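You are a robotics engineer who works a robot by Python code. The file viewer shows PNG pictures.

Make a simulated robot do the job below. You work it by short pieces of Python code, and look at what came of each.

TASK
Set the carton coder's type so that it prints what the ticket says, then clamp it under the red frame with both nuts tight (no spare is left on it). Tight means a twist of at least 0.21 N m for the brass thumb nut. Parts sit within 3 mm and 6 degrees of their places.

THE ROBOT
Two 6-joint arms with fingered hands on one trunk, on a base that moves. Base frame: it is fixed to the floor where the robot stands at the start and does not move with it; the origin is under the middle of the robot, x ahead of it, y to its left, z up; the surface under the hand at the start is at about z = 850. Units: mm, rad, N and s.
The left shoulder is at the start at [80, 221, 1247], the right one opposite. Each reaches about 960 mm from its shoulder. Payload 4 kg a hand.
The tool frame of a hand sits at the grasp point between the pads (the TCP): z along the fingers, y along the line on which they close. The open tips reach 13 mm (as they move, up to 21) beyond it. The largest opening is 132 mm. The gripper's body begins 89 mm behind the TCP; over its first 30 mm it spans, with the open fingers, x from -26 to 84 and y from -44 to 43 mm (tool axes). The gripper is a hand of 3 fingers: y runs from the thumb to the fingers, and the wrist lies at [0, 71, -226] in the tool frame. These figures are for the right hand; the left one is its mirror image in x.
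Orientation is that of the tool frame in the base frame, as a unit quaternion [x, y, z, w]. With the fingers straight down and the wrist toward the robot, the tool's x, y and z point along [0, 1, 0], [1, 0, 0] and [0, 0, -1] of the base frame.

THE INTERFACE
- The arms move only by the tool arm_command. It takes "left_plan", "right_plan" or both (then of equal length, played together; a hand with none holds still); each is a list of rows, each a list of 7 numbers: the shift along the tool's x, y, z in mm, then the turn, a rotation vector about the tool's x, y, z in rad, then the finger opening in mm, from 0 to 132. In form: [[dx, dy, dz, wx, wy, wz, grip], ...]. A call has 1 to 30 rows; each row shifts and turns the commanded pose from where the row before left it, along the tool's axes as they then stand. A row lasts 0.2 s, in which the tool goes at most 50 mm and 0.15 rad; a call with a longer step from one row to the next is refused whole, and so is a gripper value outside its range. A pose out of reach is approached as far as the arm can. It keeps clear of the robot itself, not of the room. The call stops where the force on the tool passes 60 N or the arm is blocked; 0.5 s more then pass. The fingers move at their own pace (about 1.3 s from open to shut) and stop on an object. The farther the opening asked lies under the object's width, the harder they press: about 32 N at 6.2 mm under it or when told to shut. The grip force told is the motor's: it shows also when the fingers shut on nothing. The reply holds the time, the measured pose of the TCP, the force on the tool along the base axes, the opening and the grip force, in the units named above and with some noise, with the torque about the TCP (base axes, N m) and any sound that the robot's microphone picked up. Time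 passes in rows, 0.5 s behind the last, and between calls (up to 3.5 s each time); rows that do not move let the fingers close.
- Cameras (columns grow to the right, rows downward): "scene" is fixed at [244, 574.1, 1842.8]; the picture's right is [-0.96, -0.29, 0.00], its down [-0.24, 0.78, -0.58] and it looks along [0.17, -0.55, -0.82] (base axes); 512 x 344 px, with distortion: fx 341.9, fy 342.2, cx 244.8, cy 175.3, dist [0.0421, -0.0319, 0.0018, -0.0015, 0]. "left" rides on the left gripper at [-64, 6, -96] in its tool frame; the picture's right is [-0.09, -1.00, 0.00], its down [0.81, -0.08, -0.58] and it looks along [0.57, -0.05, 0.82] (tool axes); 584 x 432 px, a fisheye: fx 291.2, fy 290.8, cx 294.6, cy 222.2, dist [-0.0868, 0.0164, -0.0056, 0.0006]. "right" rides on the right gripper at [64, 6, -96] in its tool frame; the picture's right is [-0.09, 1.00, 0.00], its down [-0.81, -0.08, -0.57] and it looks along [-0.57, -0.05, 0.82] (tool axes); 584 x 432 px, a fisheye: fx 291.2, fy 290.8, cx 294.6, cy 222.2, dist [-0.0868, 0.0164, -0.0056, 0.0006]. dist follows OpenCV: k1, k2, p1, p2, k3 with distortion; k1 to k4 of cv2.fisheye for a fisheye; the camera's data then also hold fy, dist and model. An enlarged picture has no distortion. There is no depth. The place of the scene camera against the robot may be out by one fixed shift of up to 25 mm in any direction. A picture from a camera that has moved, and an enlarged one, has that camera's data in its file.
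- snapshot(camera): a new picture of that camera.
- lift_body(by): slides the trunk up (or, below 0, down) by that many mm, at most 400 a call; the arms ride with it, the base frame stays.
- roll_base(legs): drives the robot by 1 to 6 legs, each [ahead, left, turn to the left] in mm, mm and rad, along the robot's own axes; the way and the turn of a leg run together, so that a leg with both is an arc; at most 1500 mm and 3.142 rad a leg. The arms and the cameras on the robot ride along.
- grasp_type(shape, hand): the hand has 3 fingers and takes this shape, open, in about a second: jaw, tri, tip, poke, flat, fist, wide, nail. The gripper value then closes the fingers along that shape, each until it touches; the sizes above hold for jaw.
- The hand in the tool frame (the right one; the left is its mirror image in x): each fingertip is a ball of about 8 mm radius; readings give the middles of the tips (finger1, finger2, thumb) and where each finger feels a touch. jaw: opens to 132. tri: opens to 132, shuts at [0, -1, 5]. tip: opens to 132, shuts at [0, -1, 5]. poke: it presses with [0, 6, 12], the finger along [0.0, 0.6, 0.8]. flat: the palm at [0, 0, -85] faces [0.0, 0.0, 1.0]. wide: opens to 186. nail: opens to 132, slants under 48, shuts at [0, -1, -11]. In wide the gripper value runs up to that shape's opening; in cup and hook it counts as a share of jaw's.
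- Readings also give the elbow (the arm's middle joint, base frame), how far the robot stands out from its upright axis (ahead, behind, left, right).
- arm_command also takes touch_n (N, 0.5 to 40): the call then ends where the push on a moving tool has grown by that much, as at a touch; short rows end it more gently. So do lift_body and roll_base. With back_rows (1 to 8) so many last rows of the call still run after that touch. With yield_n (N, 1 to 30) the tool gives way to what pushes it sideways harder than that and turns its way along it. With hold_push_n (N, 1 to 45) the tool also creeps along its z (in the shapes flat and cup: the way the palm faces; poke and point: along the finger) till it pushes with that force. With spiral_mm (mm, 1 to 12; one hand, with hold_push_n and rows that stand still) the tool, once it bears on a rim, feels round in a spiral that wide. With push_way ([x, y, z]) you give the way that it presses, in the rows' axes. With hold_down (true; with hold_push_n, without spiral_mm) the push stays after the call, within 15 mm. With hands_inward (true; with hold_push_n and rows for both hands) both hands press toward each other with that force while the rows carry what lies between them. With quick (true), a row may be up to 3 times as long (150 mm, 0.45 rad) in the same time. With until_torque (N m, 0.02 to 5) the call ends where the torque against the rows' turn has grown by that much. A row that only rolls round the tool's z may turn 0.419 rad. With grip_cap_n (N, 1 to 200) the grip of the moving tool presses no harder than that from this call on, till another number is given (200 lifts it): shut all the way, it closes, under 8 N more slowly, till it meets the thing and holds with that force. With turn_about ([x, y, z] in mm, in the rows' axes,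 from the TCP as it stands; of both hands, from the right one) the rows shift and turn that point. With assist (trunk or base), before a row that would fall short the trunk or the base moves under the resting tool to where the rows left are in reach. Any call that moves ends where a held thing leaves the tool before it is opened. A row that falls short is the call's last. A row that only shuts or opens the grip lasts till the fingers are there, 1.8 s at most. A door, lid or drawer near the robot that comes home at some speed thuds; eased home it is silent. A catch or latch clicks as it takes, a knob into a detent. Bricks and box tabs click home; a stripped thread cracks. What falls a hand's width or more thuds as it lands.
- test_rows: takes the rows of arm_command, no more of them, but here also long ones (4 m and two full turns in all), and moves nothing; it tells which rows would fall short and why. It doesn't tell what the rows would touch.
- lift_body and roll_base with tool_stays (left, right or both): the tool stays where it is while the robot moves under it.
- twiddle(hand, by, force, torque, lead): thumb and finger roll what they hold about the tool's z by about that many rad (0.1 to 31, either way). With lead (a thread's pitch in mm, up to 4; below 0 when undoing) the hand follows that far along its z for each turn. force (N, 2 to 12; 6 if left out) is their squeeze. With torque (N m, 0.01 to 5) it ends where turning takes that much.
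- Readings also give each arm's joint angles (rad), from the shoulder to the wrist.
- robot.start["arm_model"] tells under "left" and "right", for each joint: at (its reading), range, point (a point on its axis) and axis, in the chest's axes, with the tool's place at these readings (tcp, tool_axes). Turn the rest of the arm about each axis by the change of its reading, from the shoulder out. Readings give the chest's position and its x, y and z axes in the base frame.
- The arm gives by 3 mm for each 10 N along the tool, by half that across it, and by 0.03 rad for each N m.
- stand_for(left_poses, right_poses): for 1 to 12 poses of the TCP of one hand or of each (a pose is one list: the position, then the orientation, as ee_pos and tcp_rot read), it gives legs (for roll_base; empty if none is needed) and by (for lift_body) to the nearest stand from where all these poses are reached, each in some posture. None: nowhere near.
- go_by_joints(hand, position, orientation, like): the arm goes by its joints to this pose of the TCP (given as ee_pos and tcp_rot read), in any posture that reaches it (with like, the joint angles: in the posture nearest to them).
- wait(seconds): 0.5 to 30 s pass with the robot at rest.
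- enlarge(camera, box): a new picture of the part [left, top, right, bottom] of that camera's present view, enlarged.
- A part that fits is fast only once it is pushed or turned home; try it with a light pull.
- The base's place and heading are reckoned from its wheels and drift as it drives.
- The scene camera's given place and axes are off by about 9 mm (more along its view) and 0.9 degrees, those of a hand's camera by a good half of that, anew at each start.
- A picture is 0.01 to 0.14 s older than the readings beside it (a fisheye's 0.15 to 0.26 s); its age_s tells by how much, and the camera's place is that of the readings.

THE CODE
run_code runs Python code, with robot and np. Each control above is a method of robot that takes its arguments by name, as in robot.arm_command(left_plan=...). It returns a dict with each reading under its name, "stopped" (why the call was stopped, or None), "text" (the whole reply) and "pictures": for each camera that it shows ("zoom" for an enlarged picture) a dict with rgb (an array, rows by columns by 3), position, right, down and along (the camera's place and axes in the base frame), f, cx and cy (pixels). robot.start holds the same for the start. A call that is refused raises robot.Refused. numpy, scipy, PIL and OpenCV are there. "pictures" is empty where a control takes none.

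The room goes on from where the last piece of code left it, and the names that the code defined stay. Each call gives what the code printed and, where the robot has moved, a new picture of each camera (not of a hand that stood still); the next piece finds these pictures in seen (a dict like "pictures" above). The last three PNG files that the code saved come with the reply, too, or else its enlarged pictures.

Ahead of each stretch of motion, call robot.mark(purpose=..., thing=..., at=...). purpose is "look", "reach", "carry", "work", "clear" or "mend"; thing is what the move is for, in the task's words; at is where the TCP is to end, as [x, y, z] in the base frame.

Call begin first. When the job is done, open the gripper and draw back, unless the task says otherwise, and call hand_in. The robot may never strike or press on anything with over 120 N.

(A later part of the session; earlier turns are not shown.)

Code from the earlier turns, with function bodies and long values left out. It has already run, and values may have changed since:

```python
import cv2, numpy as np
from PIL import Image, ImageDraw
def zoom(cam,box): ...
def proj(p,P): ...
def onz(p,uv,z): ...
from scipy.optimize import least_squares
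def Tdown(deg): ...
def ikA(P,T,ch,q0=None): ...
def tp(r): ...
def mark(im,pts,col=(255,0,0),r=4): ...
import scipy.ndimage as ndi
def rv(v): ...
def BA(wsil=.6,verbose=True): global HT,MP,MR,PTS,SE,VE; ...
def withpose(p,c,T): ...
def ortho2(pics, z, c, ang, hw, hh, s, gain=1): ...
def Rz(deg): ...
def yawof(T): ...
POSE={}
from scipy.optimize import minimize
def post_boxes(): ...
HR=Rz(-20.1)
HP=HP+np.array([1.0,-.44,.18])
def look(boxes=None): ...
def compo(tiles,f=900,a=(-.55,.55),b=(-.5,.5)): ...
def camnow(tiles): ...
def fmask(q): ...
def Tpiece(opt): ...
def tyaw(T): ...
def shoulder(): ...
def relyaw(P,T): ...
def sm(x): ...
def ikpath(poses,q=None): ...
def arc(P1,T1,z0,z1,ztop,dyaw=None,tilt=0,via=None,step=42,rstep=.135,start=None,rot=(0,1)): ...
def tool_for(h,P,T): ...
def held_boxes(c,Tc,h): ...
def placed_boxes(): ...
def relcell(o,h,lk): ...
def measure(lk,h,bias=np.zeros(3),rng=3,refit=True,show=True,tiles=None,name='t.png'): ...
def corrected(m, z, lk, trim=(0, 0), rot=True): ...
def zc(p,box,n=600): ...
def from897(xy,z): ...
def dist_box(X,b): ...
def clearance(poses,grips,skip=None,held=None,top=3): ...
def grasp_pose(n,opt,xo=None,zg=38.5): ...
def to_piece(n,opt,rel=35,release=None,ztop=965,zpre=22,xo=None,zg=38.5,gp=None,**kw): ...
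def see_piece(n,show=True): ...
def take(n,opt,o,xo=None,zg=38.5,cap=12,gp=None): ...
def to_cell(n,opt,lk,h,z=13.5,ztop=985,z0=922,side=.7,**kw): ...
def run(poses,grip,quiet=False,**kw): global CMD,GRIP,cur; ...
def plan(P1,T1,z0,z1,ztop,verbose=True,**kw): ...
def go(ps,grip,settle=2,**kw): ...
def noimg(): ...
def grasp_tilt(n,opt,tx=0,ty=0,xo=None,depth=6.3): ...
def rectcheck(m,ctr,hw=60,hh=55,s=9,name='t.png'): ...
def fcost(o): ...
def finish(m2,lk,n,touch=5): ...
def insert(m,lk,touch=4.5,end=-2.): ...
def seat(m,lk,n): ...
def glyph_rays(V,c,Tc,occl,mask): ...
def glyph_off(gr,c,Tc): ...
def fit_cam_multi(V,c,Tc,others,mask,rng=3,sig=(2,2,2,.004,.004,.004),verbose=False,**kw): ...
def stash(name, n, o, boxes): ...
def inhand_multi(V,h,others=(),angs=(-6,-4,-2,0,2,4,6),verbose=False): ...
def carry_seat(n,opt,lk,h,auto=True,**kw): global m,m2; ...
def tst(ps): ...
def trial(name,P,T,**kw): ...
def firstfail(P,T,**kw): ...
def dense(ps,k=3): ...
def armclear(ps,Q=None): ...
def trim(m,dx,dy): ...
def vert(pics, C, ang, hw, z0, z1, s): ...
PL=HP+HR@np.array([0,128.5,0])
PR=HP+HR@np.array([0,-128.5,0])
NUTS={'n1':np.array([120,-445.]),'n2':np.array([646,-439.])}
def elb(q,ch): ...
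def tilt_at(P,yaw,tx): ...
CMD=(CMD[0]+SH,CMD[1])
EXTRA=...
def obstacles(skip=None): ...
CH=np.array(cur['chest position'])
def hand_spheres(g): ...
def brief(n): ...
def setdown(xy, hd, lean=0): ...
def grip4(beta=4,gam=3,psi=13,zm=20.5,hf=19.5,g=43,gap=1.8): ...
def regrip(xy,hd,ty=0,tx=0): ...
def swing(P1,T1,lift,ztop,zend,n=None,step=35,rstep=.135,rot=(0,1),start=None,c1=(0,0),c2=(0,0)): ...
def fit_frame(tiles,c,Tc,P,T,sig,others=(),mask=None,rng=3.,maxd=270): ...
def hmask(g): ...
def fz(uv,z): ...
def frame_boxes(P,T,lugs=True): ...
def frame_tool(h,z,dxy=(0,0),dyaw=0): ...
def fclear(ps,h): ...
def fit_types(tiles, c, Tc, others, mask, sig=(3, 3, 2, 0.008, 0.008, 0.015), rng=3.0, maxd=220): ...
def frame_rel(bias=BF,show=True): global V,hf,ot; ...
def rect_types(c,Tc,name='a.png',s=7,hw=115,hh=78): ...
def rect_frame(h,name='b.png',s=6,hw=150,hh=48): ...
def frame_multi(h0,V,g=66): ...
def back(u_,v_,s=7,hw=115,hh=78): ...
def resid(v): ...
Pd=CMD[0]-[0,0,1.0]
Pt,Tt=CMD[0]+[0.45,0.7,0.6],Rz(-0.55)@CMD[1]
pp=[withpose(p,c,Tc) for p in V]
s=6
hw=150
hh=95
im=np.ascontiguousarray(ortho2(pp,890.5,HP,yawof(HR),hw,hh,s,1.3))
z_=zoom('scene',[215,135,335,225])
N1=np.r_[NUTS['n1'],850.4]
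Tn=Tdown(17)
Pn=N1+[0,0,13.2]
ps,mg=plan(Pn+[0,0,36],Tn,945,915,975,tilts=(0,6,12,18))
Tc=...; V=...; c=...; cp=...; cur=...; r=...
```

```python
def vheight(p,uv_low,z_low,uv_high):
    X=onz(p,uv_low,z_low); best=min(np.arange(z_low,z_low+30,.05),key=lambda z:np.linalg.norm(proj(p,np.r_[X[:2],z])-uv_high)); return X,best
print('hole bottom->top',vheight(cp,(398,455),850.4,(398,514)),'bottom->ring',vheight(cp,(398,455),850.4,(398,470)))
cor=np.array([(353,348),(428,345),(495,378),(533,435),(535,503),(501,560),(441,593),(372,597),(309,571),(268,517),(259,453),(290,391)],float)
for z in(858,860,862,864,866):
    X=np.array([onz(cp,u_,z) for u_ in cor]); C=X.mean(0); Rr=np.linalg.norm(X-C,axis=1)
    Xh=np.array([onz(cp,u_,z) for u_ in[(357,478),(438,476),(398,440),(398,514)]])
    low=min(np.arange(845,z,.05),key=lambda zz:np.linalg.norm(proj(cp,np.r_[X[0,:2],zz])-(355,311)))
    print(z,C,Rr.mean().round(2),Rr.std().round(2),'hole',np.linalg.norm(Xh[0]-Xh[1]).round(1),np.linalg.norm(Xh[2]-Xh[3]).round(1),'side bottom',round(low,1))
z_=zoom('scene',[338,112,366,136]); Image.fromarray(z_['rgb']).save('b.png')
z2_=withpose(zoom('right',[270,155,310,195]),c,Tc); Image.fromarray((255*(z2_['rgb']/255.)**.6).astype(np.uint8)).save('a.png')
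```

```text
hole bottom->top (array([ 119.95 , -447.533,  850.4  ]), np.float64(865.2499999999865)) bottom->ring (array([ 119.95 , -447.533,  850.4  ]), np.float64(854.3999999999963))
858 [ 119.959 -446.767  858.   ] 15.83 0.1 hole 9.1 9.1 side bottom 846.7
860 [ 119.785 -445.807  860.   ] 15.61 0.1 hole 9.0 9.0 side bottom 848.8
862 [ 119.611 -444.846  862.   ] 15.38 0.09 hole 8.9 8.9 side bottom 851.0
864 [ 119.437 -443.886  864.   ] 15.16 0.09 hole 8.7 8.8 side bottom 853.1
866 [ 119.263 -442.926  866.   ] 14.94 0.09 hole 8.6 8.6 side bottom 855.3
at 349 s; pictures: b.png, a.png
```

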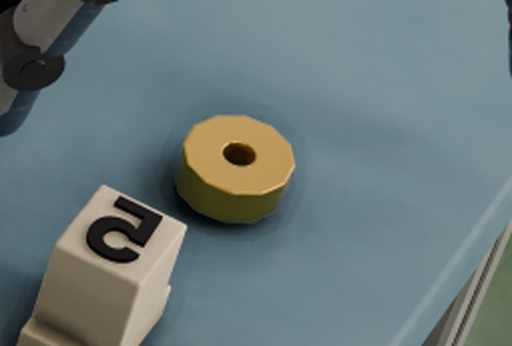

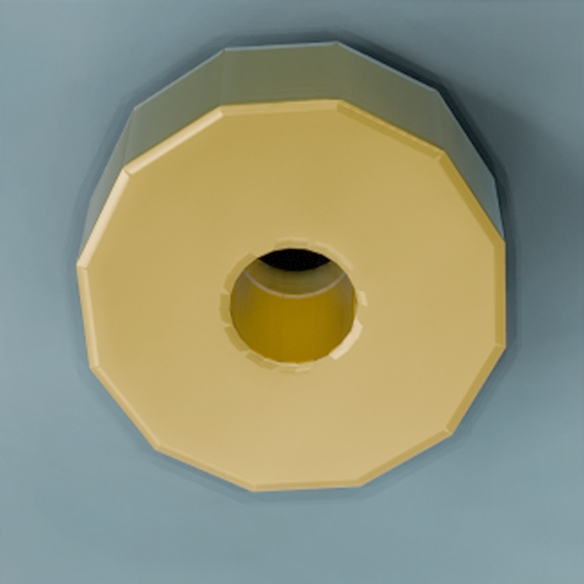

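```python
NC=np.array([119.3,-443.2,850.4]); NH=15.3
Tn=CMD[1]; Pn=NC+[0,0,10.2+4.8]-Tn@[0,0.8,0]
w=np.array([.04,.12,.28,.5,.72,.9,1,1,1]); ps=[(CMD[0]+(Pn-CMD[0])*a,Tn) for a in w]
print(clearance(ps,[132,120,100,80,60,44,40,40,40],top=3))
r=run(ps,40)
print(cur['right_fingertips'])
def nutview(name='a.png',cam=None):
    global V,cp
    V=look([[x,y,x+100,y+100] for x in(200,285) for y in(120,200)])
    cp=withpose(compo(V,f=1600,a=(-.27,.25),b=(-.33,0.15)),*(cam or (MP,MR)))
    Image.fromarray((255*(cp['rgb']/255.)**.7).astype(np.uint8)).save(name)
nutview()
```

```text
[('nut1', -1.7), ('5', 8.9), ('F', 109.1)]
t 351.4 stop: None pos [ 118.9 -443.2  864.9] off [ 0.365  0.234 -0.5  ] rot [ 0. -3. -7.] F [-1.1, -0.6, 0.6] w 39.8 g 0.2
[[11.8, 28.4, 5.6], [-12.8, 28.4, 5.3], [-0.3, -29.9, 3.3]]
at 351 s; pictures: scene, right, a.png
```

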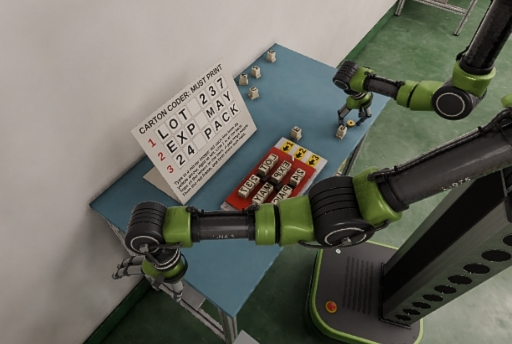

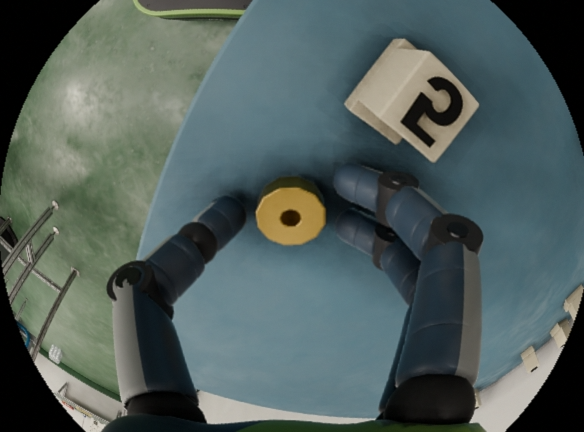

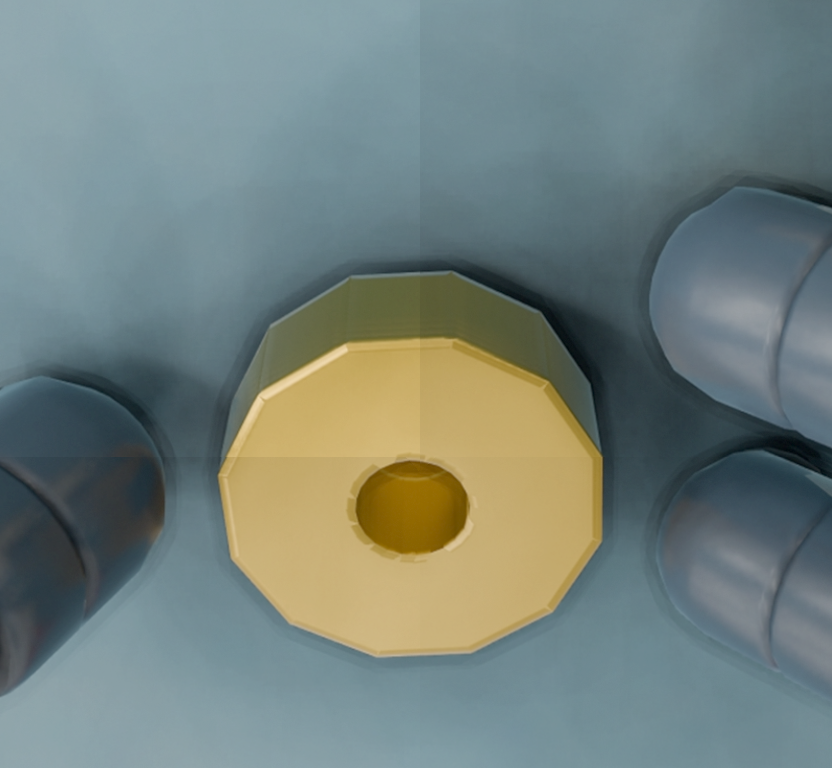

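```python
def nut_pnp(p,top,bot=(),P0=(0,0,0),T0=None,prior=.01,Rn=15.0):
    T0=Tdown(180).T if T0 is None else T0
    top=np.array(top,float); best=None
    def model(v): 
        T=rv(v[3:6])@T0; a=v[6]+np.arange(12)*np.pi/6
        ring=np.c_[np.cos(a),np.sin(a),np.zeros(12)]*Rn
        return v[:3]+(ring+[0,0,-.4])@T.T, v[:3]+(ring+[0,0,-v[7]])@T.T,T
    def f(v):
        A,B,T=model(v); a,b=proj(p,A),proj(p,B); out=[]
        for u_ in top: d=a-u_; out+=list(d[np.argmin((d**2).sum(1))])
        for u_ in bot: d=b-np.array(u_); out+=list(d[np.argmin((d**2).sum(1))])
        return np.r_[out,v[3:5]/prior,v[5]*1e3,(v[7]-11)/.5]
    for a0 in np.arange(0,.52,.13):
        s=least_squares(f,np.r_[P0,0,0,0,a0,11])
        if best is None or s.cost<best.cost: best=s
    v=best.x; return dict(P=v[:3],T=model(v)[2],a=v[6],hh=v[7],rms=np.sqrt(2*best.cost/len(best.fun)),w=np.degrees(v[3:5]))
hn=nut_pnp(cp,[(347,343),(453,338),(549,382),(602,456),(602,537),(554,611),(472,652),(379,657),(291,623),(230,557),(219,476),(260,397)],[(351,275),(452,270),(541,312),(270,324)])
print(hn)
if abs(hn['P'][0])<1.5 and -3<hn['P'][2]<1.5:
    r=run([CMD],0,grip_cap_n=9)
    print(cur['right_fingertips'],cur.get('right_touch'))
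    nutview()
```

```text
{'P': array([-0.99 ,  0.409, -0.781]), 'T': array([[-0.   , -1.   , -0.001],
       [-1.   , -0.   ,  0.002],
       [-0.002,  0.001, -1.   ]]), 'a': np.float64(0.23454821456381444), 'hh': np.float64(11.372276049636348), 'rms': np.float64(0.9539159923855397), 'w': array([0.133, 0.083])}
t 352.9 stop: None pos [ 118.8 -443.2  864.7] off [ 0.265  0.234 -0.7  ] rot [ 0. -3. -7.] F [0.5, 0.0, 0.8] w 21.8 g 6.3
[[12.5, 18.4, 5.1], [-12.1, 18.7, 5.1], [0.3, -18.5, 3.6]] [[6.5, 14.6, 4.7], [-8.1, 14.9, 5.5], [0.3, -12.3, 4.0]]
at 353 s; pictures: scene, right, a.png
```

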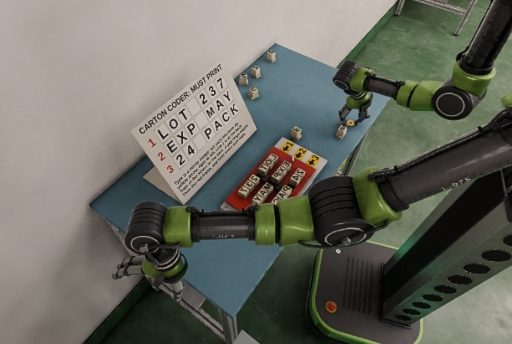

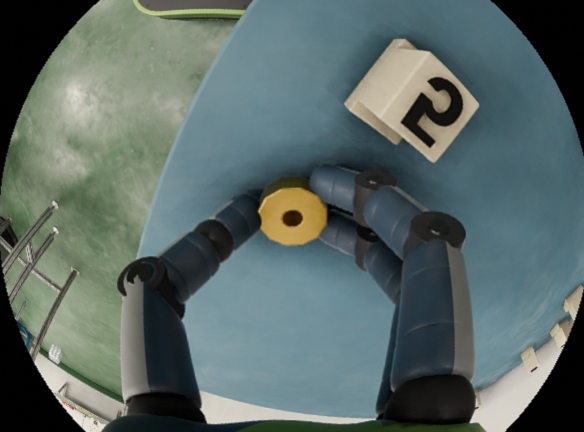

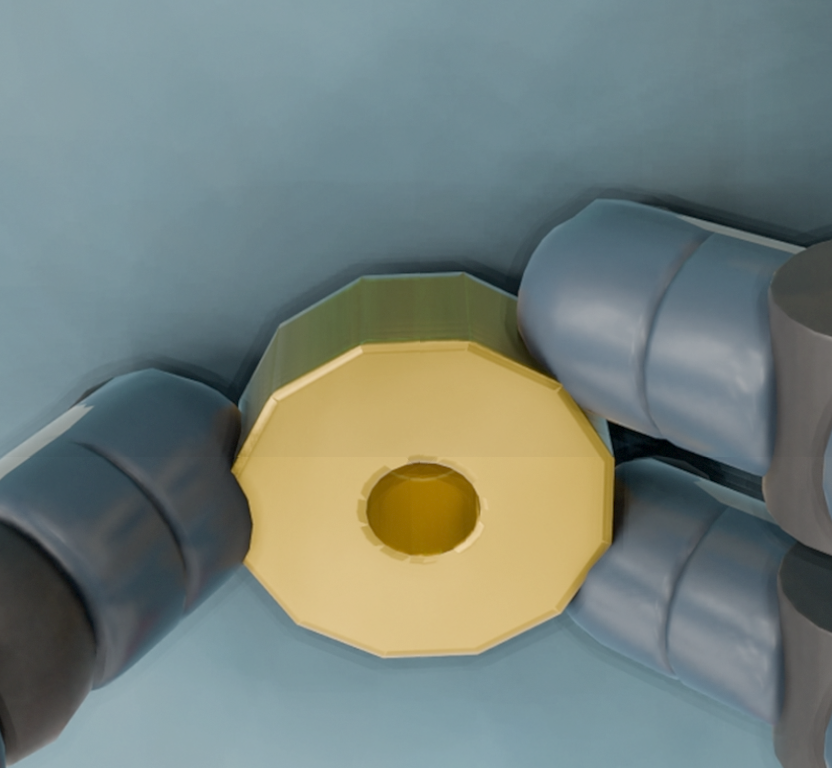

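```python
hn=nut_pnp(cp,[(362,345),(469,342),(561,382),(613,456),(612,543),(569,609),(482,652),(385,658),(298,624),(233,470),(275,398)],[(362,277),(463,272),(281,324)])
print(hn)
EXTRA.pop('nut1')
BS=np.array([0.4,1.0,0.5])
Ts=Tdown(168); ZTIP=909.7
Ps=np.r_[PR[:2],ZTIP+NH+9]-Ts@hn['P']
ps,mg=plan(Ps-BS,Ts,898,945,965,tilts=(0,6,12,18),slow=1.5,tpow=.8)
cl=clearance(dense(ps[1:]),24,top=4); print(tst(ps),cl,np.round([p for p,_ in ps[:8]]).tolist())
if mg>0.02 and 'every' in tst(ps) and cl[0][1]>6:
    robot.mark(purpose='carry',thing='brass thumb nut',at=(Ps-[0,0,12]).tolist())
    r=go(ps,0,settle=3,grip_cap_n=10)
    print(cur['right_fingertips'],cur.get('right_touch'))
    V=look([[x,y,x+100,y+100] for x in(200,285) for y in(40,120,200)])
    Pt,Tt=CMD[0]+BS,CMD[1]
    cp=withpose(compo(V,f=1500,a=(-.27,.25),b=(-.5,0.15)),Pt+Tt@MP,Tt@MR)
    im=(255*(cp['rgb']/255.)**.7).astype(np.uint8)
    Image.fromarray(mark(im,proj(cp,np.array([[PR[0],PR[1],z] for z in(890.5,895,900,905,909.7)])),(255,0,255),1)).save('a.png')
```

```text
{'P': array([-1.345,  1.289, -0.463]), 'T': array([[-0.   , -1.   , -0.   ],
       [-1.   , -0.   ,  0.014],
       [-0.014,  0.   , -1.   ]]), 'a': np.float64(0.2236276972778439), 'hh': np.float64(11.445077726404419), 'rms': np.float64(1.9760570183686283), 'w': array([0.776, 0.028])}
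rows 23 dyaw 151 tilt 6 margin 0.1 at 1 max dq 0.14
every row is in reach [('posts', 7.4), ('5', 11.9), ('E', 22.2), ('frame', 25.6)] [[119.0, -443.0, 878.0], [119.0, -443.0, 902.0], [127.0, -432.0, 920.0], [136.0, -419.0, 929.0], [145.0, -406.0, 935.0], [154.0, -392.0, 940.0], [164.0, -379.0, 944.0], [173.0, -366.0, 947.0]]
t 358.2 stop: None pos [ 302.3 -187.7  932.6] off [ 2.34  -2.904 -0.437] rot [  1.  -2. -12.] F [-0.1, -0.1, -0.4] w 22.3 g 10.0
[[12.0, 16.8, 4.7], [-12.4, 18.5, 4.4], [0.2, -19.1, 3.3]] [[6.9, 13.2, 5.0], [-7.4, 13.2, 4.3], [0.1, -12.2, 3.8]]
at 358 s; pictures: scene, right, a.png
```

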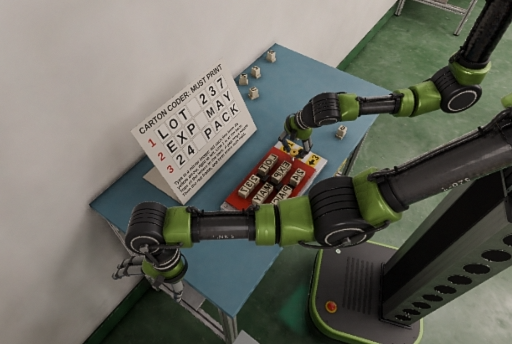

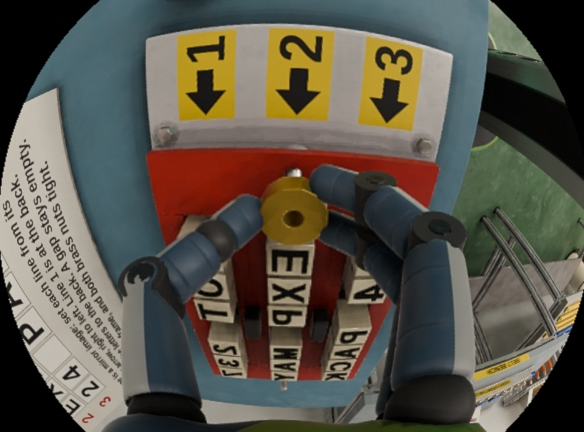

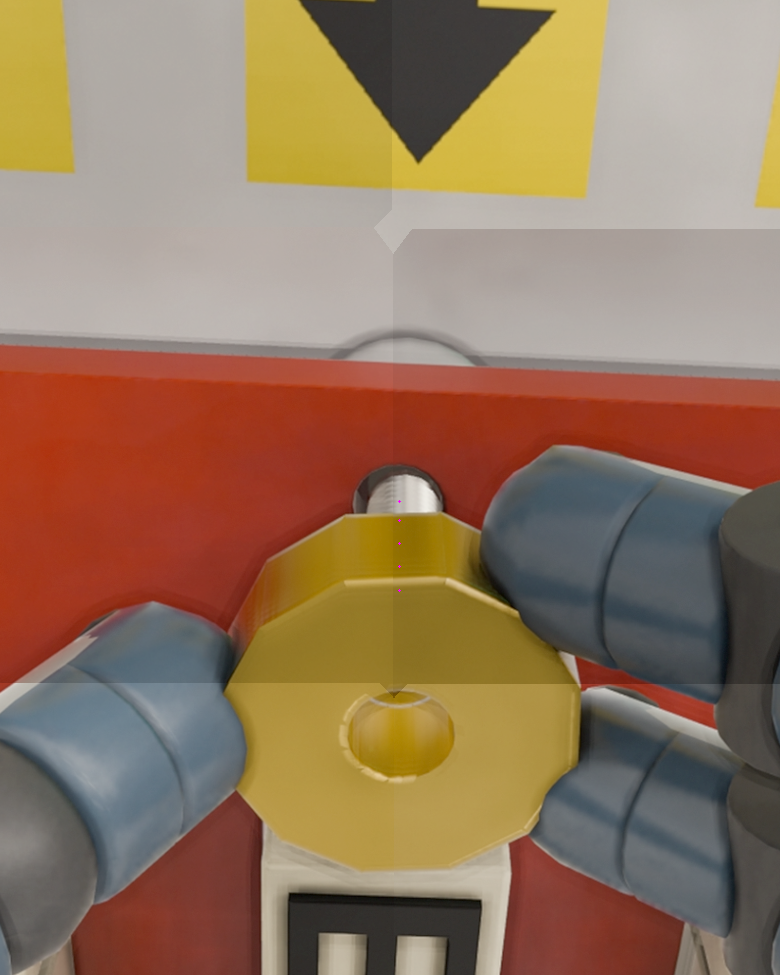

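```python
ch=withpose(cp,MP,MR)
hn=nut_pnp(ch,[(345,582),(447,578),(533,622),(580,690),(575,770),(530,833),(449,868),(357,870),(277,836),(226,690),(268,620)],[(345,517),(443,514),(267,557)])
print(hn)
X=np.array([onz(cp,u_,870.6) for u_ in[(338,358),(370,342),(403,337),(445,345),(480,367)]]); q=(X-HP)@HR
s_=least_squares(lambda v:np.hypot(q[:,0]-v[0],q[:,1]-v[1])-v[2],[0,-128,13]); print('collar',s_.x, [ (b[2]) for b in post_boxes()])
for nm,u_,z in[('stud L',(368,505),891),('stud R',(440,505),891),('hole near',(399,465),890.4),('hole L',(354,503),890.4),('hole R',(444,503),890.4),('frame end top',(400,388),890.4),('frame end bot',(400,363),882.5),('E near top',(385,875),910.4)]:
    print(nm,np.round((onz(cp,u_,z)-HP)@HR,2))
print('nut',np.round((Pt+Tt@(hn['P']+hn['T']@[0,0,-NH])-HP)@HR,2),np.degrees((HR.T@Tt@hn['T'])[:2,2]))
Vw=look([[x,y,x+110,y+110] for x in(130,240,350) for y in(20,120,220,300)])
pp=[withpose(p,Pt+Tt@MP,Tt@MR) for p in Vw]
s=7;hw=60;hh=100; C=HP+HR@[0,-128.5,0]
im=np.ascontiguousarray(ortho2(pp,890.4,C,yawof(HR),hw,hh,s,1.3))
for y in(-12.7,0): im[::3,int(round((hw-y)*s))]=(255,255,0)
for x in(-88.2,0,88.2): im[int(round((hh-x)*s)),::3]=(255,255,0)
Image.fromarray(im).save('b.png')
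```

```text
{'P': array([-1.56 ,  1.434, -0.322]), 'T': array([[-0.   , -1.   , -0.005],
       [-1.   , -0.   ,  0.006],
       [-0.006,  0.005, -1.   ]]), 'a': np.float64(0.18922173604318768), 'hh': np.float64(11.055675138956243), 'rms': np.float64(2.706776977714404), 'w': array([0.34 , 0.313])}
collar [  -0.548 -126.673   12.577] [array([13., 13.,  7.]), array([ 5.,  5., 25.]), array([13., 13.,  7.]), array([ 5.,  5., 25.])]
stud L [   3.29 -128.19   20.52]
stud R [  -4.28 -128.61   20.52]
hole near [   0.26 -132.64   19.92]
hole L [   4.78 -128.05   19.92]
hole R [  -4.72 -128.58   19.92]
frame end top [   0.6  -141.     19.92]
frame end bot [   0.6  -140.65   12.02]
E near top [ -0.32 -93.92  39.92]
nut [  -0.07 -128.38   48.08] [-0.38   0.262]
at 358 s; pictures: b.png
```

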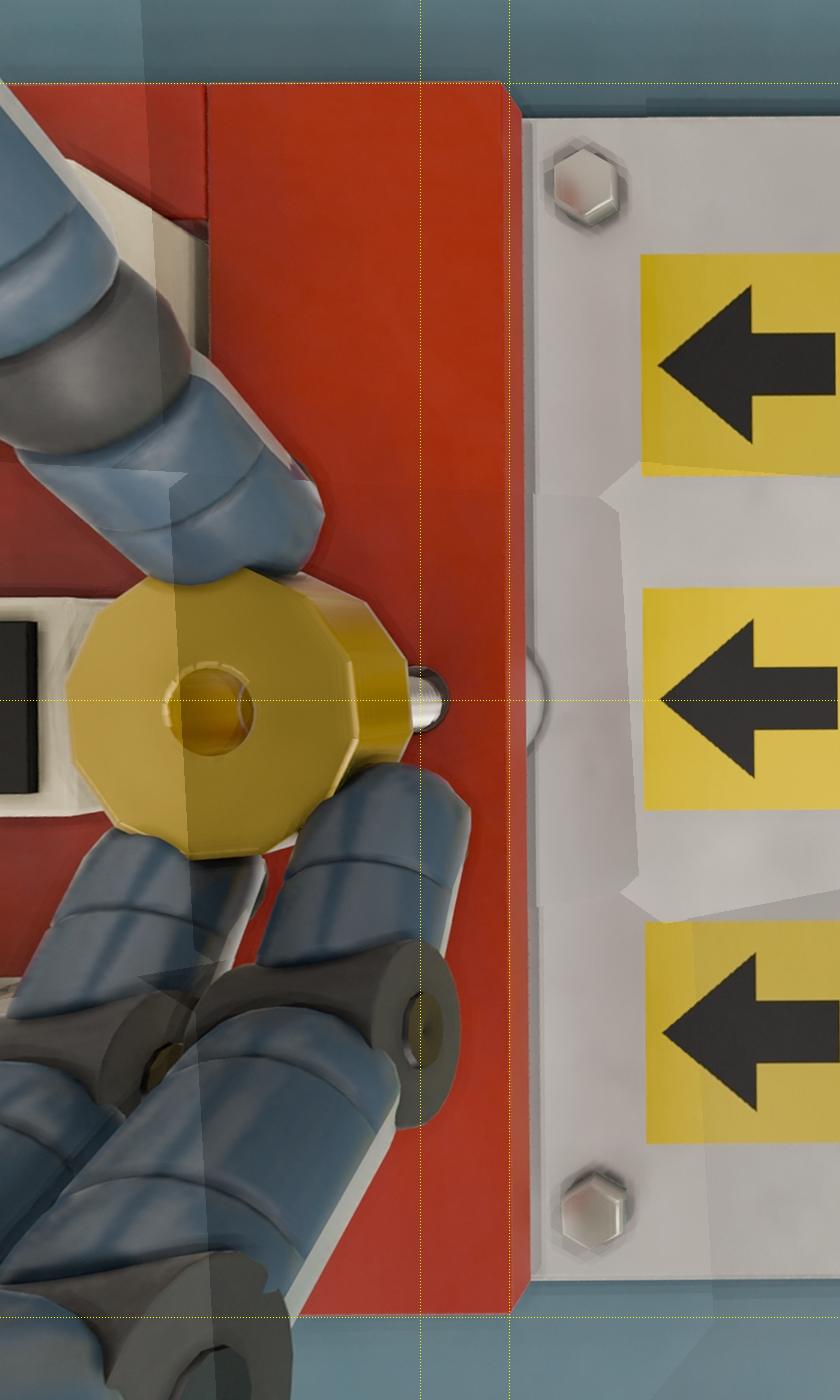

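```python
P1=CMD[0]+HR@np.array([-.43,.7,0]); z0n=(Pt+Tt@(hn['P']+hn['T']@[0,0,-NH]))[2]; zc0=CMD[0][2]; print(z0n)
r=run([(P1-[0,0,z],CMD[1]) for z in(3,6,8,10,12,14,16,18,20)],0,touch_n=2.5)
print('nut bottom',z0n-(zc0-CMD[0][2]),cur['right_moment'],cur['right_fingertips'],cur.get('right_touch'))
print(r['text'][-700:])
nutview()
```

```text
918.5589337463882
t 360.5 stop: None pos [ 300.7 -185.   912. ] off [ 0.903 -1.009 -1.037] rot [  3.  -0. -12.] F [-0.4, -0.2, -0.4] w 22.4 g 10.0
nut bottom 898.5589337463882 [0.03, -0.02, 0.0] [[12.0, 16.8, 4.7], [-12.4, 18.5, 4.4], [0.2, -19.1, 3.3]] [[7.1, 13.5, 5.2], [-8.1, 13.5, 5.1], [0.1, -11.8, 3.6]]
orce: [-0.4, -0.2, -0.4]
right_moment: [0.03, -0.02, 0.0]
right_gripper_width: 22.4
right_grasp_force: 10.0
right_shape: tip
right_fingertips: [[12.0, 16.8, 4.7], [-12.4, 18.5, 4.4], [0.2, -19.1, 3.3]]
right_touch: [[7.1, 13.5, 5.2], [-8.1, 13.5, 5.1], [0.1, -11.8, 3.6]]
right_joint angles: [-0.361, -0.161, 0.0, 1.649, -0.454, -0.927, -2.391]
right_elbow: [-87.7, -288.5, 1205.9]
right joints allow a turn about the tool's z of: [1.92, -0.349]
trunk travel left (down, up): [-834.0, 6.0]
robot x, y, heading: [-142.4, -61.2, -0.005]
stands out: [770.0, 290.0, 466.0, 312.0]
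chest position: [-139.9, -59.6, 1582.7]
chest axes: [[1.0, -0.0029, -0.0025], [0.0029, 1.0, -0.0006], [0.0025, 0.0006, 1.0]]
at 361 s; pictures: scene, right, a.png
```

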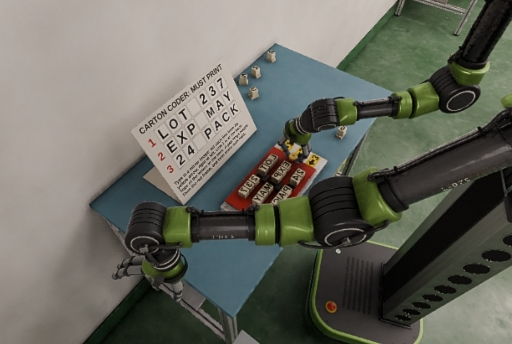

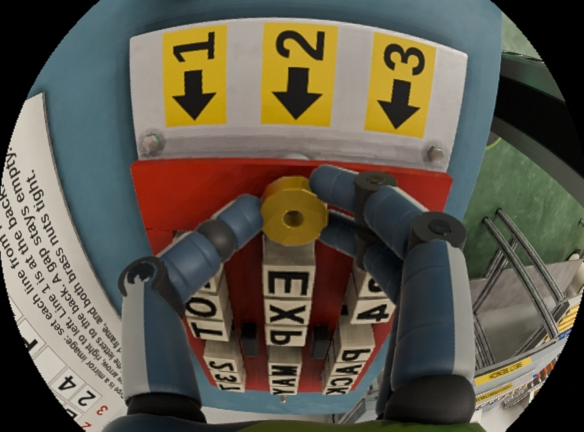

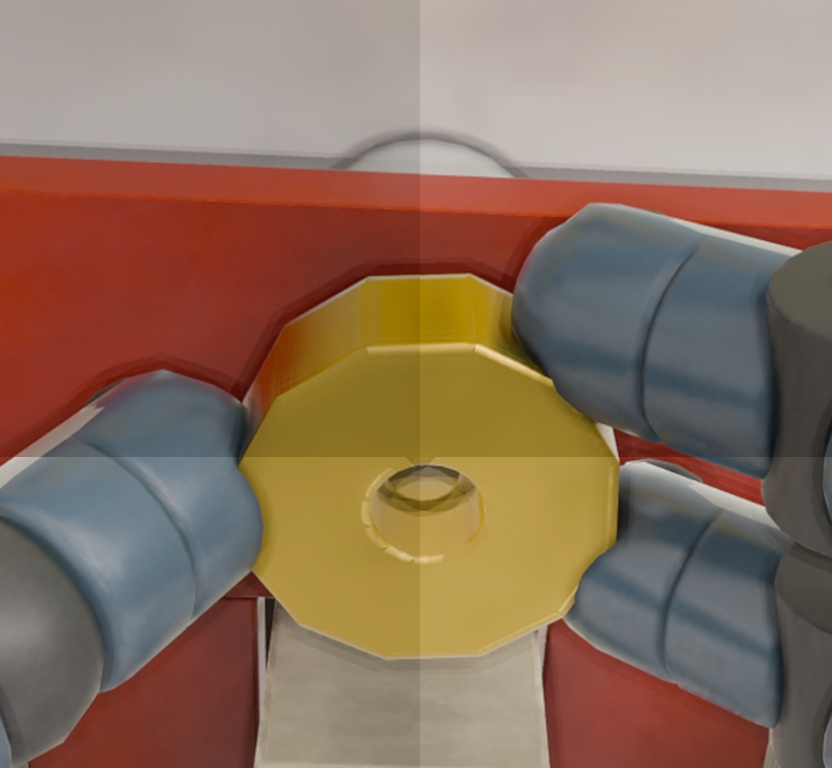

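```python
P1=CMD[0].copy()
r=run([(P1-[0,0,z],CMD[1]) for z in(1.5,3,4.5,6,7.5,9,10.5)],0,touch_n=2)
print('nut bottom',z0n-(zc0-CMD[0][2]),cur['right_moment'],cur['right_fingertips'],cur.get('right_touch'))
print(r['text'][-300:])
nutview()
```

```text
t 361.9 stop: stopped in row 4 (right hand): touch pos [ 302.3 -185.8  909.6] off [ 2.503 -1.809  7.063] rot [  3.  -0. -12.] F [0.5, -0.4, -1.9] w 22.4 g 9.5
nut bottom 895.1221059492391 [-0.01, 0.01, 0.01] [[12.0, 16.8, 4.7], [-12.4, 18.5, 4.4], [-0.5, -19.0, 4.1]] [[8.1, 12.9, 5.0], [-8.4, 13.9, 4.5], [-0.8, -13.5, 3.9]]
465.0, 312.0]
chest position: [-140.5, -59.3, 1581.4]
chest axes: [[1.0, -0.0029, -0.0026], [0.0029, 1.0, -0.0006], [0.0026, 0.0006, 1.0]]
stopped in row 4 (right hand): the force on the tool changed by as much as was asked; the commanded pose now lies on the row's line, as far along as the tool got
at 362 s; pictures: scene, right, a.png
```

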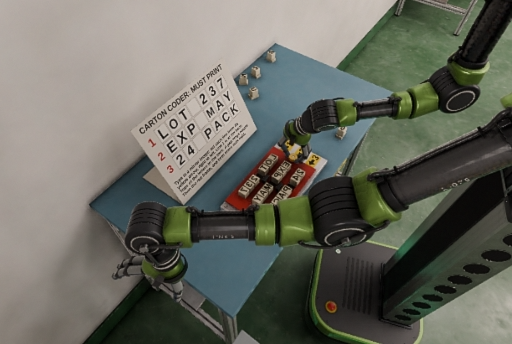

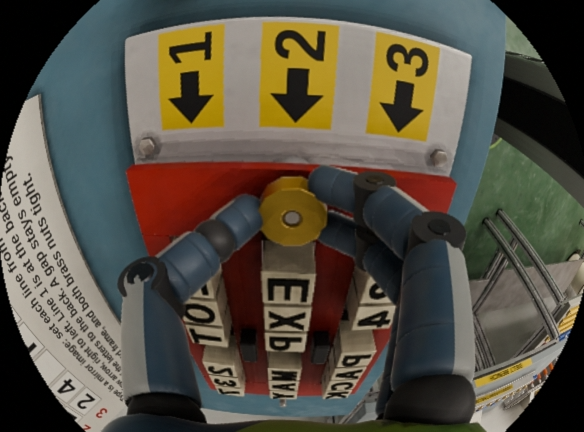

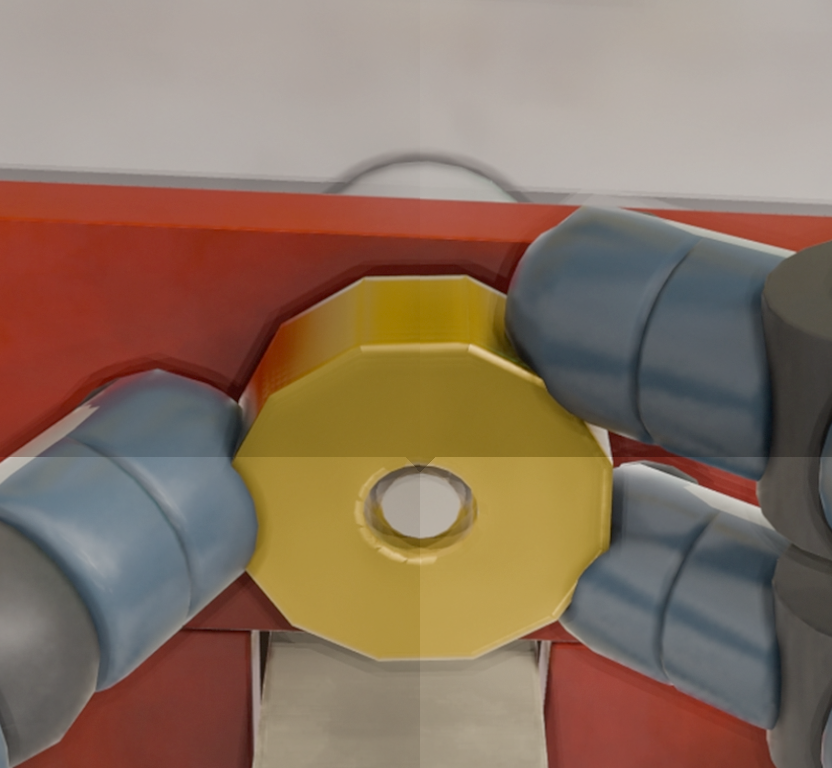

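```python
robot.mark(purpose='work',thing='brass thumb nut',at=(CMD[0]-[0,0,4.6]).tolist())
t0=cur['time_s']
r=robot.twiddle(hand='right',by=0.5,force=6,torque=0.3,lead=1.25); cur=r
print(r['text'][r['text'].find('right_ee_pos'):]); print(r['time_s']-t0,tyaw(tp(r)[1]),tp(r)[0]-CMD[0])
nutview()
```

```text
right_ee_pos: [301.4, -185.6, 910.6]
right_tcp_rot: [-0.413, 0.911, 0.001, -0.002]
right_contact_force: [0.6, 0.3, -0.1]
right_mean force: [-0.31, -0.29, -0.27]
right_moment: [-0.03, 0.0, -0.02]
right_gripper_width: 31.2
right_grasp_force: 0.1
right_shape: tip
right_fingertips: [[12.4, 22.8, 5.1], [-12.5, 22.3, 5.3], [0.8, -25.3, 3.6]]
right_joint angles: [-0.431, -0.091, 0.0, 1.573, -0.67, -1.232, -1.845]
right_elbow: [-61.3, -282.6, 1204.2]
trunk travel left (down, up): [-834.0, 6.0]
robot x, y, heading: [-142.4, -61.1, -0.005]
stands out: [770.0, 290.0, 466.0, 315.0]
chest position: [-140.6, -59.1, 1581.5]
chest axes: [[1.0, -0.0029, -0.0025], [0.0029, 1.0, -0.0007], [0.0025, 0.0007, 1.0]]
fingers rolled: 0.506
strokes: 1
5.7000000000000455 138.77385325422293 [ 1.603 -1.609  1.   ]
at 368 s; pictures: scene, right, a.png
```

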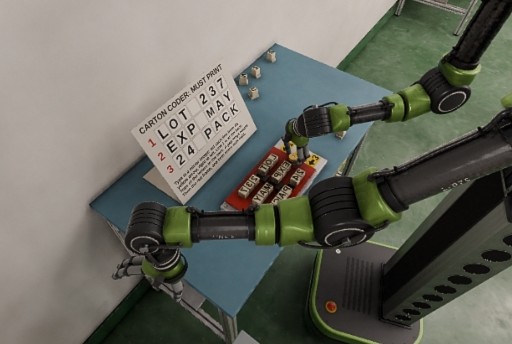

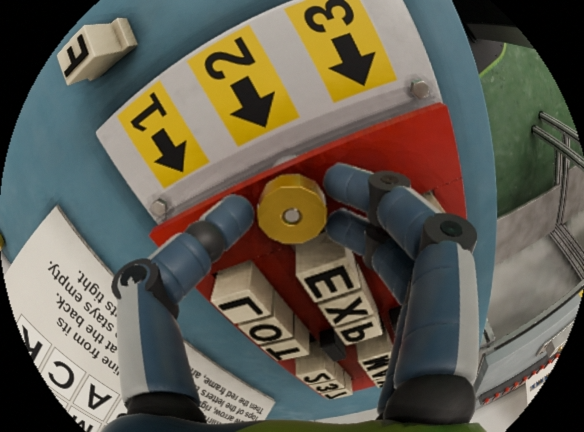

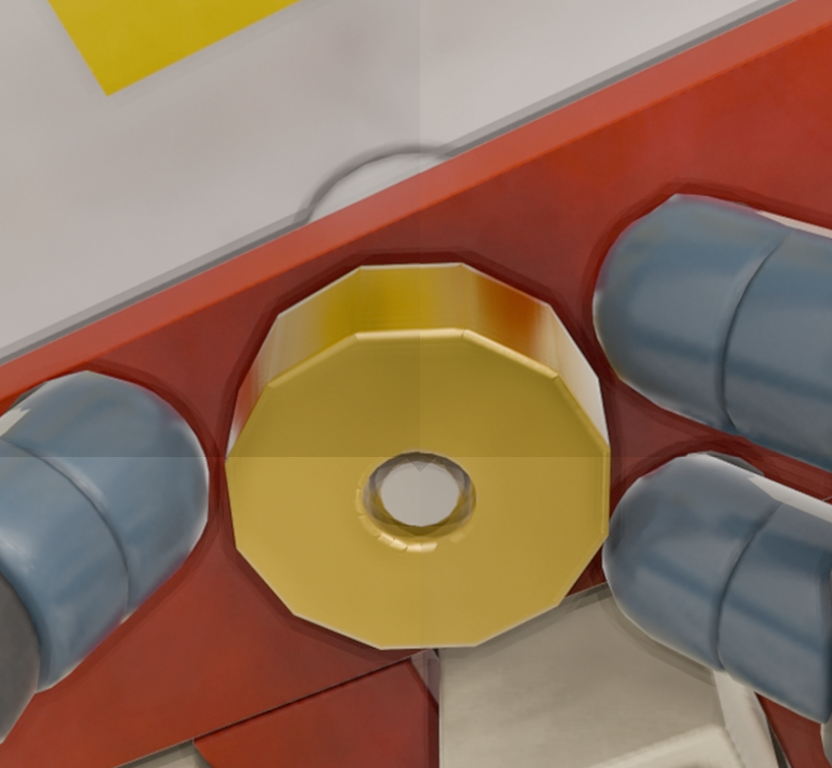

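```python
ch=withpose(cp,MP,MR)
hn2=nut_pnp(ch,[(356,333),(464,329),(558,373),(609,451),(609,530),(565,601),(476,646),(382,649),(293,612),(235,545),(225,463),(267,384)],[(360,267),(461,264),(550,302),(276,316)])
print(hn2, np.degrees(hn2['a']-hn['a']))
P_,T_=tp(cur); print(P_+T_@hn2['P'],PR)
ex=EXTRA.pop('frame')
for S_,nm,yaws in((PR,'R',(125,130,135,140,145,185,190,200)),(PL,'L',(115,120,125,130,175,180,185,190))):
  for ztop in(910,906):
    for yaw in yaws:
        T=Tdown(yaw); P=np.r_[S_[:2],ztop-4.5+4.8]-T@[0,1.3,0]
        print(nm,ztop,yaw,[clearance([(P,T)],g,skip='posts',top=3)[1 if clearance([(P,T)],g,top=1)[0][0]=='posts' else 0] for g in(23,31)],round(ikA(P,T,CH)[1],2))
EXTRA['frame']=ex
```

```text
{'P': array([-0.027,  1.005, -1.017]), 'T': array([[ 0.   , -1.   , -0.008],
       [-1.   ,  0.   , -0.001],
       [ 0.001,  0.008, -1.   ]]), 'a': np.float64(0.22340521433103838), 'hh': np.float64(10.89919020777693), 'rms': np.float64(1.6187624058585066), 'w': array([-0.051,  0.449])} 1.9585690349709308
[ 300.666 -184.917  911.62 ] [ 299.379 -182.213  870.48 ]
R 910 125 [('E', -0.8), ('E', -1.9)] 0.61
R 910 130 [('E', 0.9), ('E', 0.3)] 0.67
R 910 135 [('E', 2.9), ('E', 2.8)] 0.73
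R 910 140 [('E', 4.8), ('E', 4.8)] 0.78
R 910 145 [('E', 6.8), ('E', 6.9)] 0.84
R 910 185 [('L', 14.6), ('L', 13.5)] 0.16
R 910 190 [('E', 12.8), ('L', 12.1)] 0.01
R 910 200 [('E', 8.3), ('E', 7.9)] 0.01
R 906 125 [('E', -2.1), ('E', -2.1)] 0.62
R 906 130 [('E', 0.2), ('E', 0.2)] 0.68
R 906 135 [('E', 2.5), ('E', 2.7)] 0.73
R 906 140 [('E', 4.7), ('2b', 4.3)] 0.79
R 906 145 [('E', 6.8), ('2b', 4.9)] 0.85
R 906 185 [('L', 12.2), ('L', 11.1)] 0.16
R 906 190 [('L', 10.8), ('L', 9.5)] 0.01
R 906 200 [('E', 7.6), ('E', 7.3)] 0.01
L 910 115 [('Y', 6.2), ('Y', 5.5)] -9
L 910 120 [('Y', 8.4), ('Y', 8.0)] -9
L 910 125 [('Y', 10.6), ('Y', 10.3)] -9
L 910 130 [('Y', 12.9), ('7', 12.1)] 0.01
L 910 175 [('Y', 6.7), ('Y', 6.8)] 0.54
L 910 180 [('Y', 4.7), ('Y', 4.8)] 0.56
L 910 185 [('Y', 2.9), ('Y', 2.7)] 0.59
L 910 190 [('Y', 0.8), ('Y', 0.2)] 0.61
L 906 115 [('Y', 5.2), ('Y', 4.8)] -9
L 906 120 [('Y', 7.7), ('Y', 7.4)] -9
L 906 125 [('7', 10.0), ('7', 8.5)] -9
L 906 130 [('7', 10.9), ('7', 9.5)] -9
L 906 175 [('Y', 6.7), ('K', 4.8)] 0.51
L 906 180 [('Y', 4.7), ('K', 4.3)] 0.54
L 906 185 [('Y', 2.4), ('Y', 2.6)] 0.57
L 906 190 [('Y', 0.2), ('Y', 0.1)] 0.58
at 368 s; pictures: none, as the robot has not moved
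```

```python
def autonut(h0,cpx=None):
    # fit the nut's silhouette/top edges in the tool frame
    V=look([[x,y,x+100,y+100] for x in(200,285) for y in(120,200)])
    cq=withpose(compo(V,f=1600,a=(-.27,.25),b=(-.33,0.15)),MP,MR)
    rgb=cq['rgb'].astype(float)/255; Rr,G,B=rgb[...,0]**.7,rgb[...,1]**.7,rgb[...,2]**.7
    f=(G-B)/(G+B+.05)
    f=ndi.gaussian_filter(f,1.0); L=ndi.gaussian_filter(rgb.mean(2)**.7,1.0)
    gy,gx=np.gradient(f); ly,lx=np.gradient(L)
    T0=Tdown(180).T
    def edges(v):
        a=v[3]+np.arange(13)*np.pi/6; ring=np.c_[np.cos(a),np.sin(a),0*a]*15
        t=np.linspace(.15,.85,8)[None,:,None]
        top=v[:3]+(ring+[0,0,-.4])@T0.T; bot=v[:3]+(ring+[0,0,-11.2])@T0.T
        out=[]
        for E,sel in((top,'t'),(bot,'b')):
            uv=proj(cq,E); pts=uv[:-1,None]*(1-t)+uv[1:,None]*t; d=uv[1:]-uv[:-1]; n=np.c_[d[:,1],-d[:,0]]; n/=np.linalg.norm(n,axis=1)[:,None]
            n*=np.sign(((uv[:-1]+uv[1:])/2-uv[:-1].mean(0))@np.eye(2)*n).sum(1).clip(-1,1)[:,None]*0+np.sign((((uv[:-1]+uv[1:])/2-uv[:-1].mean(0))*n).sum(1))[:,None]
            out.append((pts,n))
        return out
    def score(v,sg=1):
        (pt,nt),(pb,nb)=edges(v); s=0
        def samp(A,p): return ndi.map_coordinates(A,[p[...,1],p[...,0]],order=1,mode='nearest')
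        far=nt[:,1]>-.3; near=nb[:,1]<-.3
        g=-(samp(GX,pt)*nt[:,None,0]+samp(GY,pt)*nt[:,None,1]); s+=np.tanh(np.maximum(g[far],0)*K).sum()
        g=-(samp(GX,pb)*nb[:,None,0]+samp(GY,pb)*nb[:,None,1]); s+=np.tanh(np.maximum(g[near],0)*K).sum()
        return -s
    best=None
    for a0 in np.arange(0,np.pi/6,np.pi/24):
        v=np.r_[h0['P'],a0]
        for sg,K in((10,120),(4,50),(1.5,20)):
            GX,GY=ndi.gaussian_filter(gx,sg),ndi.gaussian_filter(gy,sg)
            s=minimize(score,v,method='Nelder-Mead',options=dict(xatol=.01,fatol=.01,initial_simplex=v+np.vstack([np.zeros(4),np.diag([1,1,1,.08])])*sg/8)); v=s.x
        if best is None or s.fun<best.fun: best=s
    v=best.x; im=(255*rgb**.7).astype(np.uint8); (pt,nt),(pb,nb)=edges(v)
    im=mark(im,pt.reshape(-1,2),(255,0,255),1); im=mark(im,pb[nb[:,1]<-.3].reshape(-1,2),(0,255,255),1)
    Image.fromarray(im).save('a.png')
    return dict(P=v[:3],a=np.degrees(v[3])%30,s=round(-best.fun,1))
hA=autonut(hn2); print('at 139',hA)
def send(rows,**kw):
    global cur
    r=robot.arm_command(right_plan=[[float(x) for x in row] for row in rows],**kw); cur=r
    P,T=tp(r); print('t',r['time_s'],'stop:',r['stopped'],'P',P,'yaw %.1f'%tyaw(T),'F',r['right_contact_force'],'M',r['right_moment'],'w',r['right_gripper_width'],'g',r['right_grasp_force'],[v for k,v in r.items() if 'sound' in k or 'hear' in k])
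    return r
r=send([[0,0,0,0,0,-w,31] for w in(.2,.38,.22,0,0)],turn_about=[0,1.1,0])
hB=autonut(hA); print('at 185',hB); print(r['text'][-420:])
```

```text
at 139 {'P': array([-0.976,  0.629,  0.253]), 'a': np.float64(22.2636593140305), 's': np.float64(36.9)}
t 368.9 stop: None P [ 301.2 -184.2  910.6] yaw -175.4 F [0.7, -0.6, 1.1] M [0.01, 0.01, 0.03] w 31.3 g 0.1 []
at 185 {'P': array([-1.337,  1.071,  0.395]), 'a': np.float64(27.51322974549242), 's': np.float64(53.2)}
_joint angles: [-0.305, -0.182, 0.0, 1.66, -0.208, -0.796, -2.829]
right_elbow: [-92.6, -292.5, 1204.8]
right joints allow a turn about the tool's z of: [2.269, 0.0]
trunk travel left (down, up): [-834.0, 6.0]
robot x, y, heading: [-142.4, -61.2, -0.005]
stands out: [770.0, 290.0, 466.0, 310.0]
chest position: [-140.6, -59.1, 1581.5]
chest axes: [[1.0, -0.0029, -0.0025], [0.0029, 1.0, -0.0007], [0.0025, 0.0007, 1.0]]
at 369 s; pictures: scene, right, a.png
```

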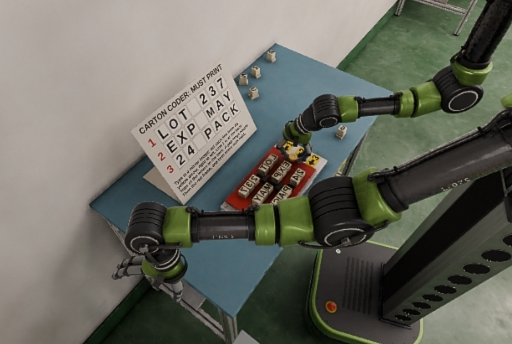

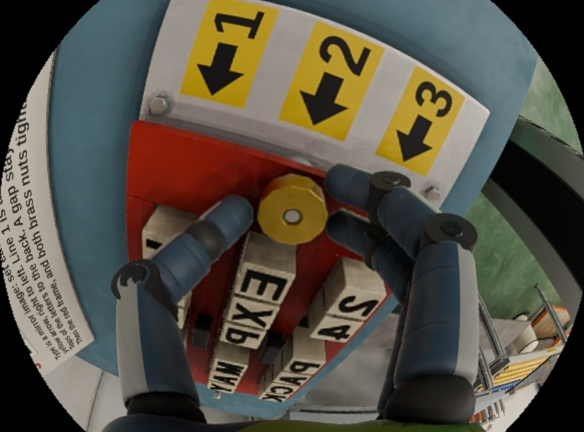

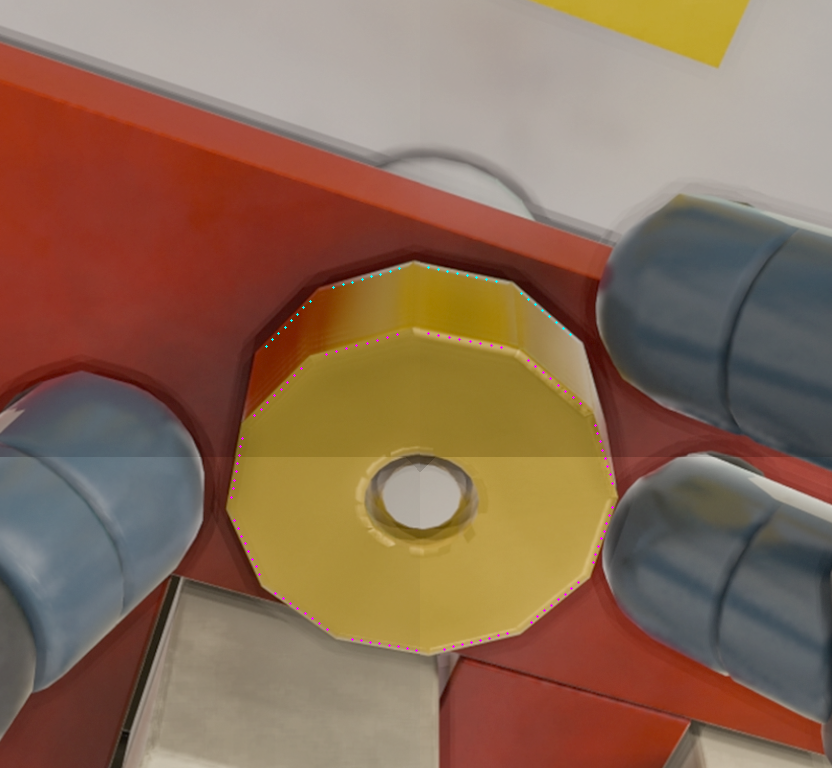

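```python
FW=(.16,.26,.26,.15); BK=(.21,.40,.22); OPEN=30
r=send([[0,0,0,0,0,0,0]]+[[0,0,.04,0,0,w,0] for w in FW]+[[0,0,0,0,0,0,0]],turn_about=[0,1.1,0],grip_cap_n=9,until_torque=0.15)
print(cur['right_fingertips'],cur.get('right_touch'))
print(autonut(hB))
```

```text
t 371.0 stop: None P [ 300.6 -186.   910.8] yaw 137.4 F [-0.2, 1.1, 1.5] M [0.02, -0.01, 0.04] w 21.2 g 6.5 []
[[11.5, 17.9, 3.7], [-11.4, 19.4, 5.1], [0.3, -19.1, 4.4]] [[7.2, 15.0, 4.8], [-7.9, 14.1, 5.6], [1.2, -12.5, 4.2]]
{'P': array([-1.418,  1.621,  0.588]), 'a': np.float64(28.3224444854446), 's': np.float64(53.4)}
at 371 s; pictures: scene, right, a.png
```

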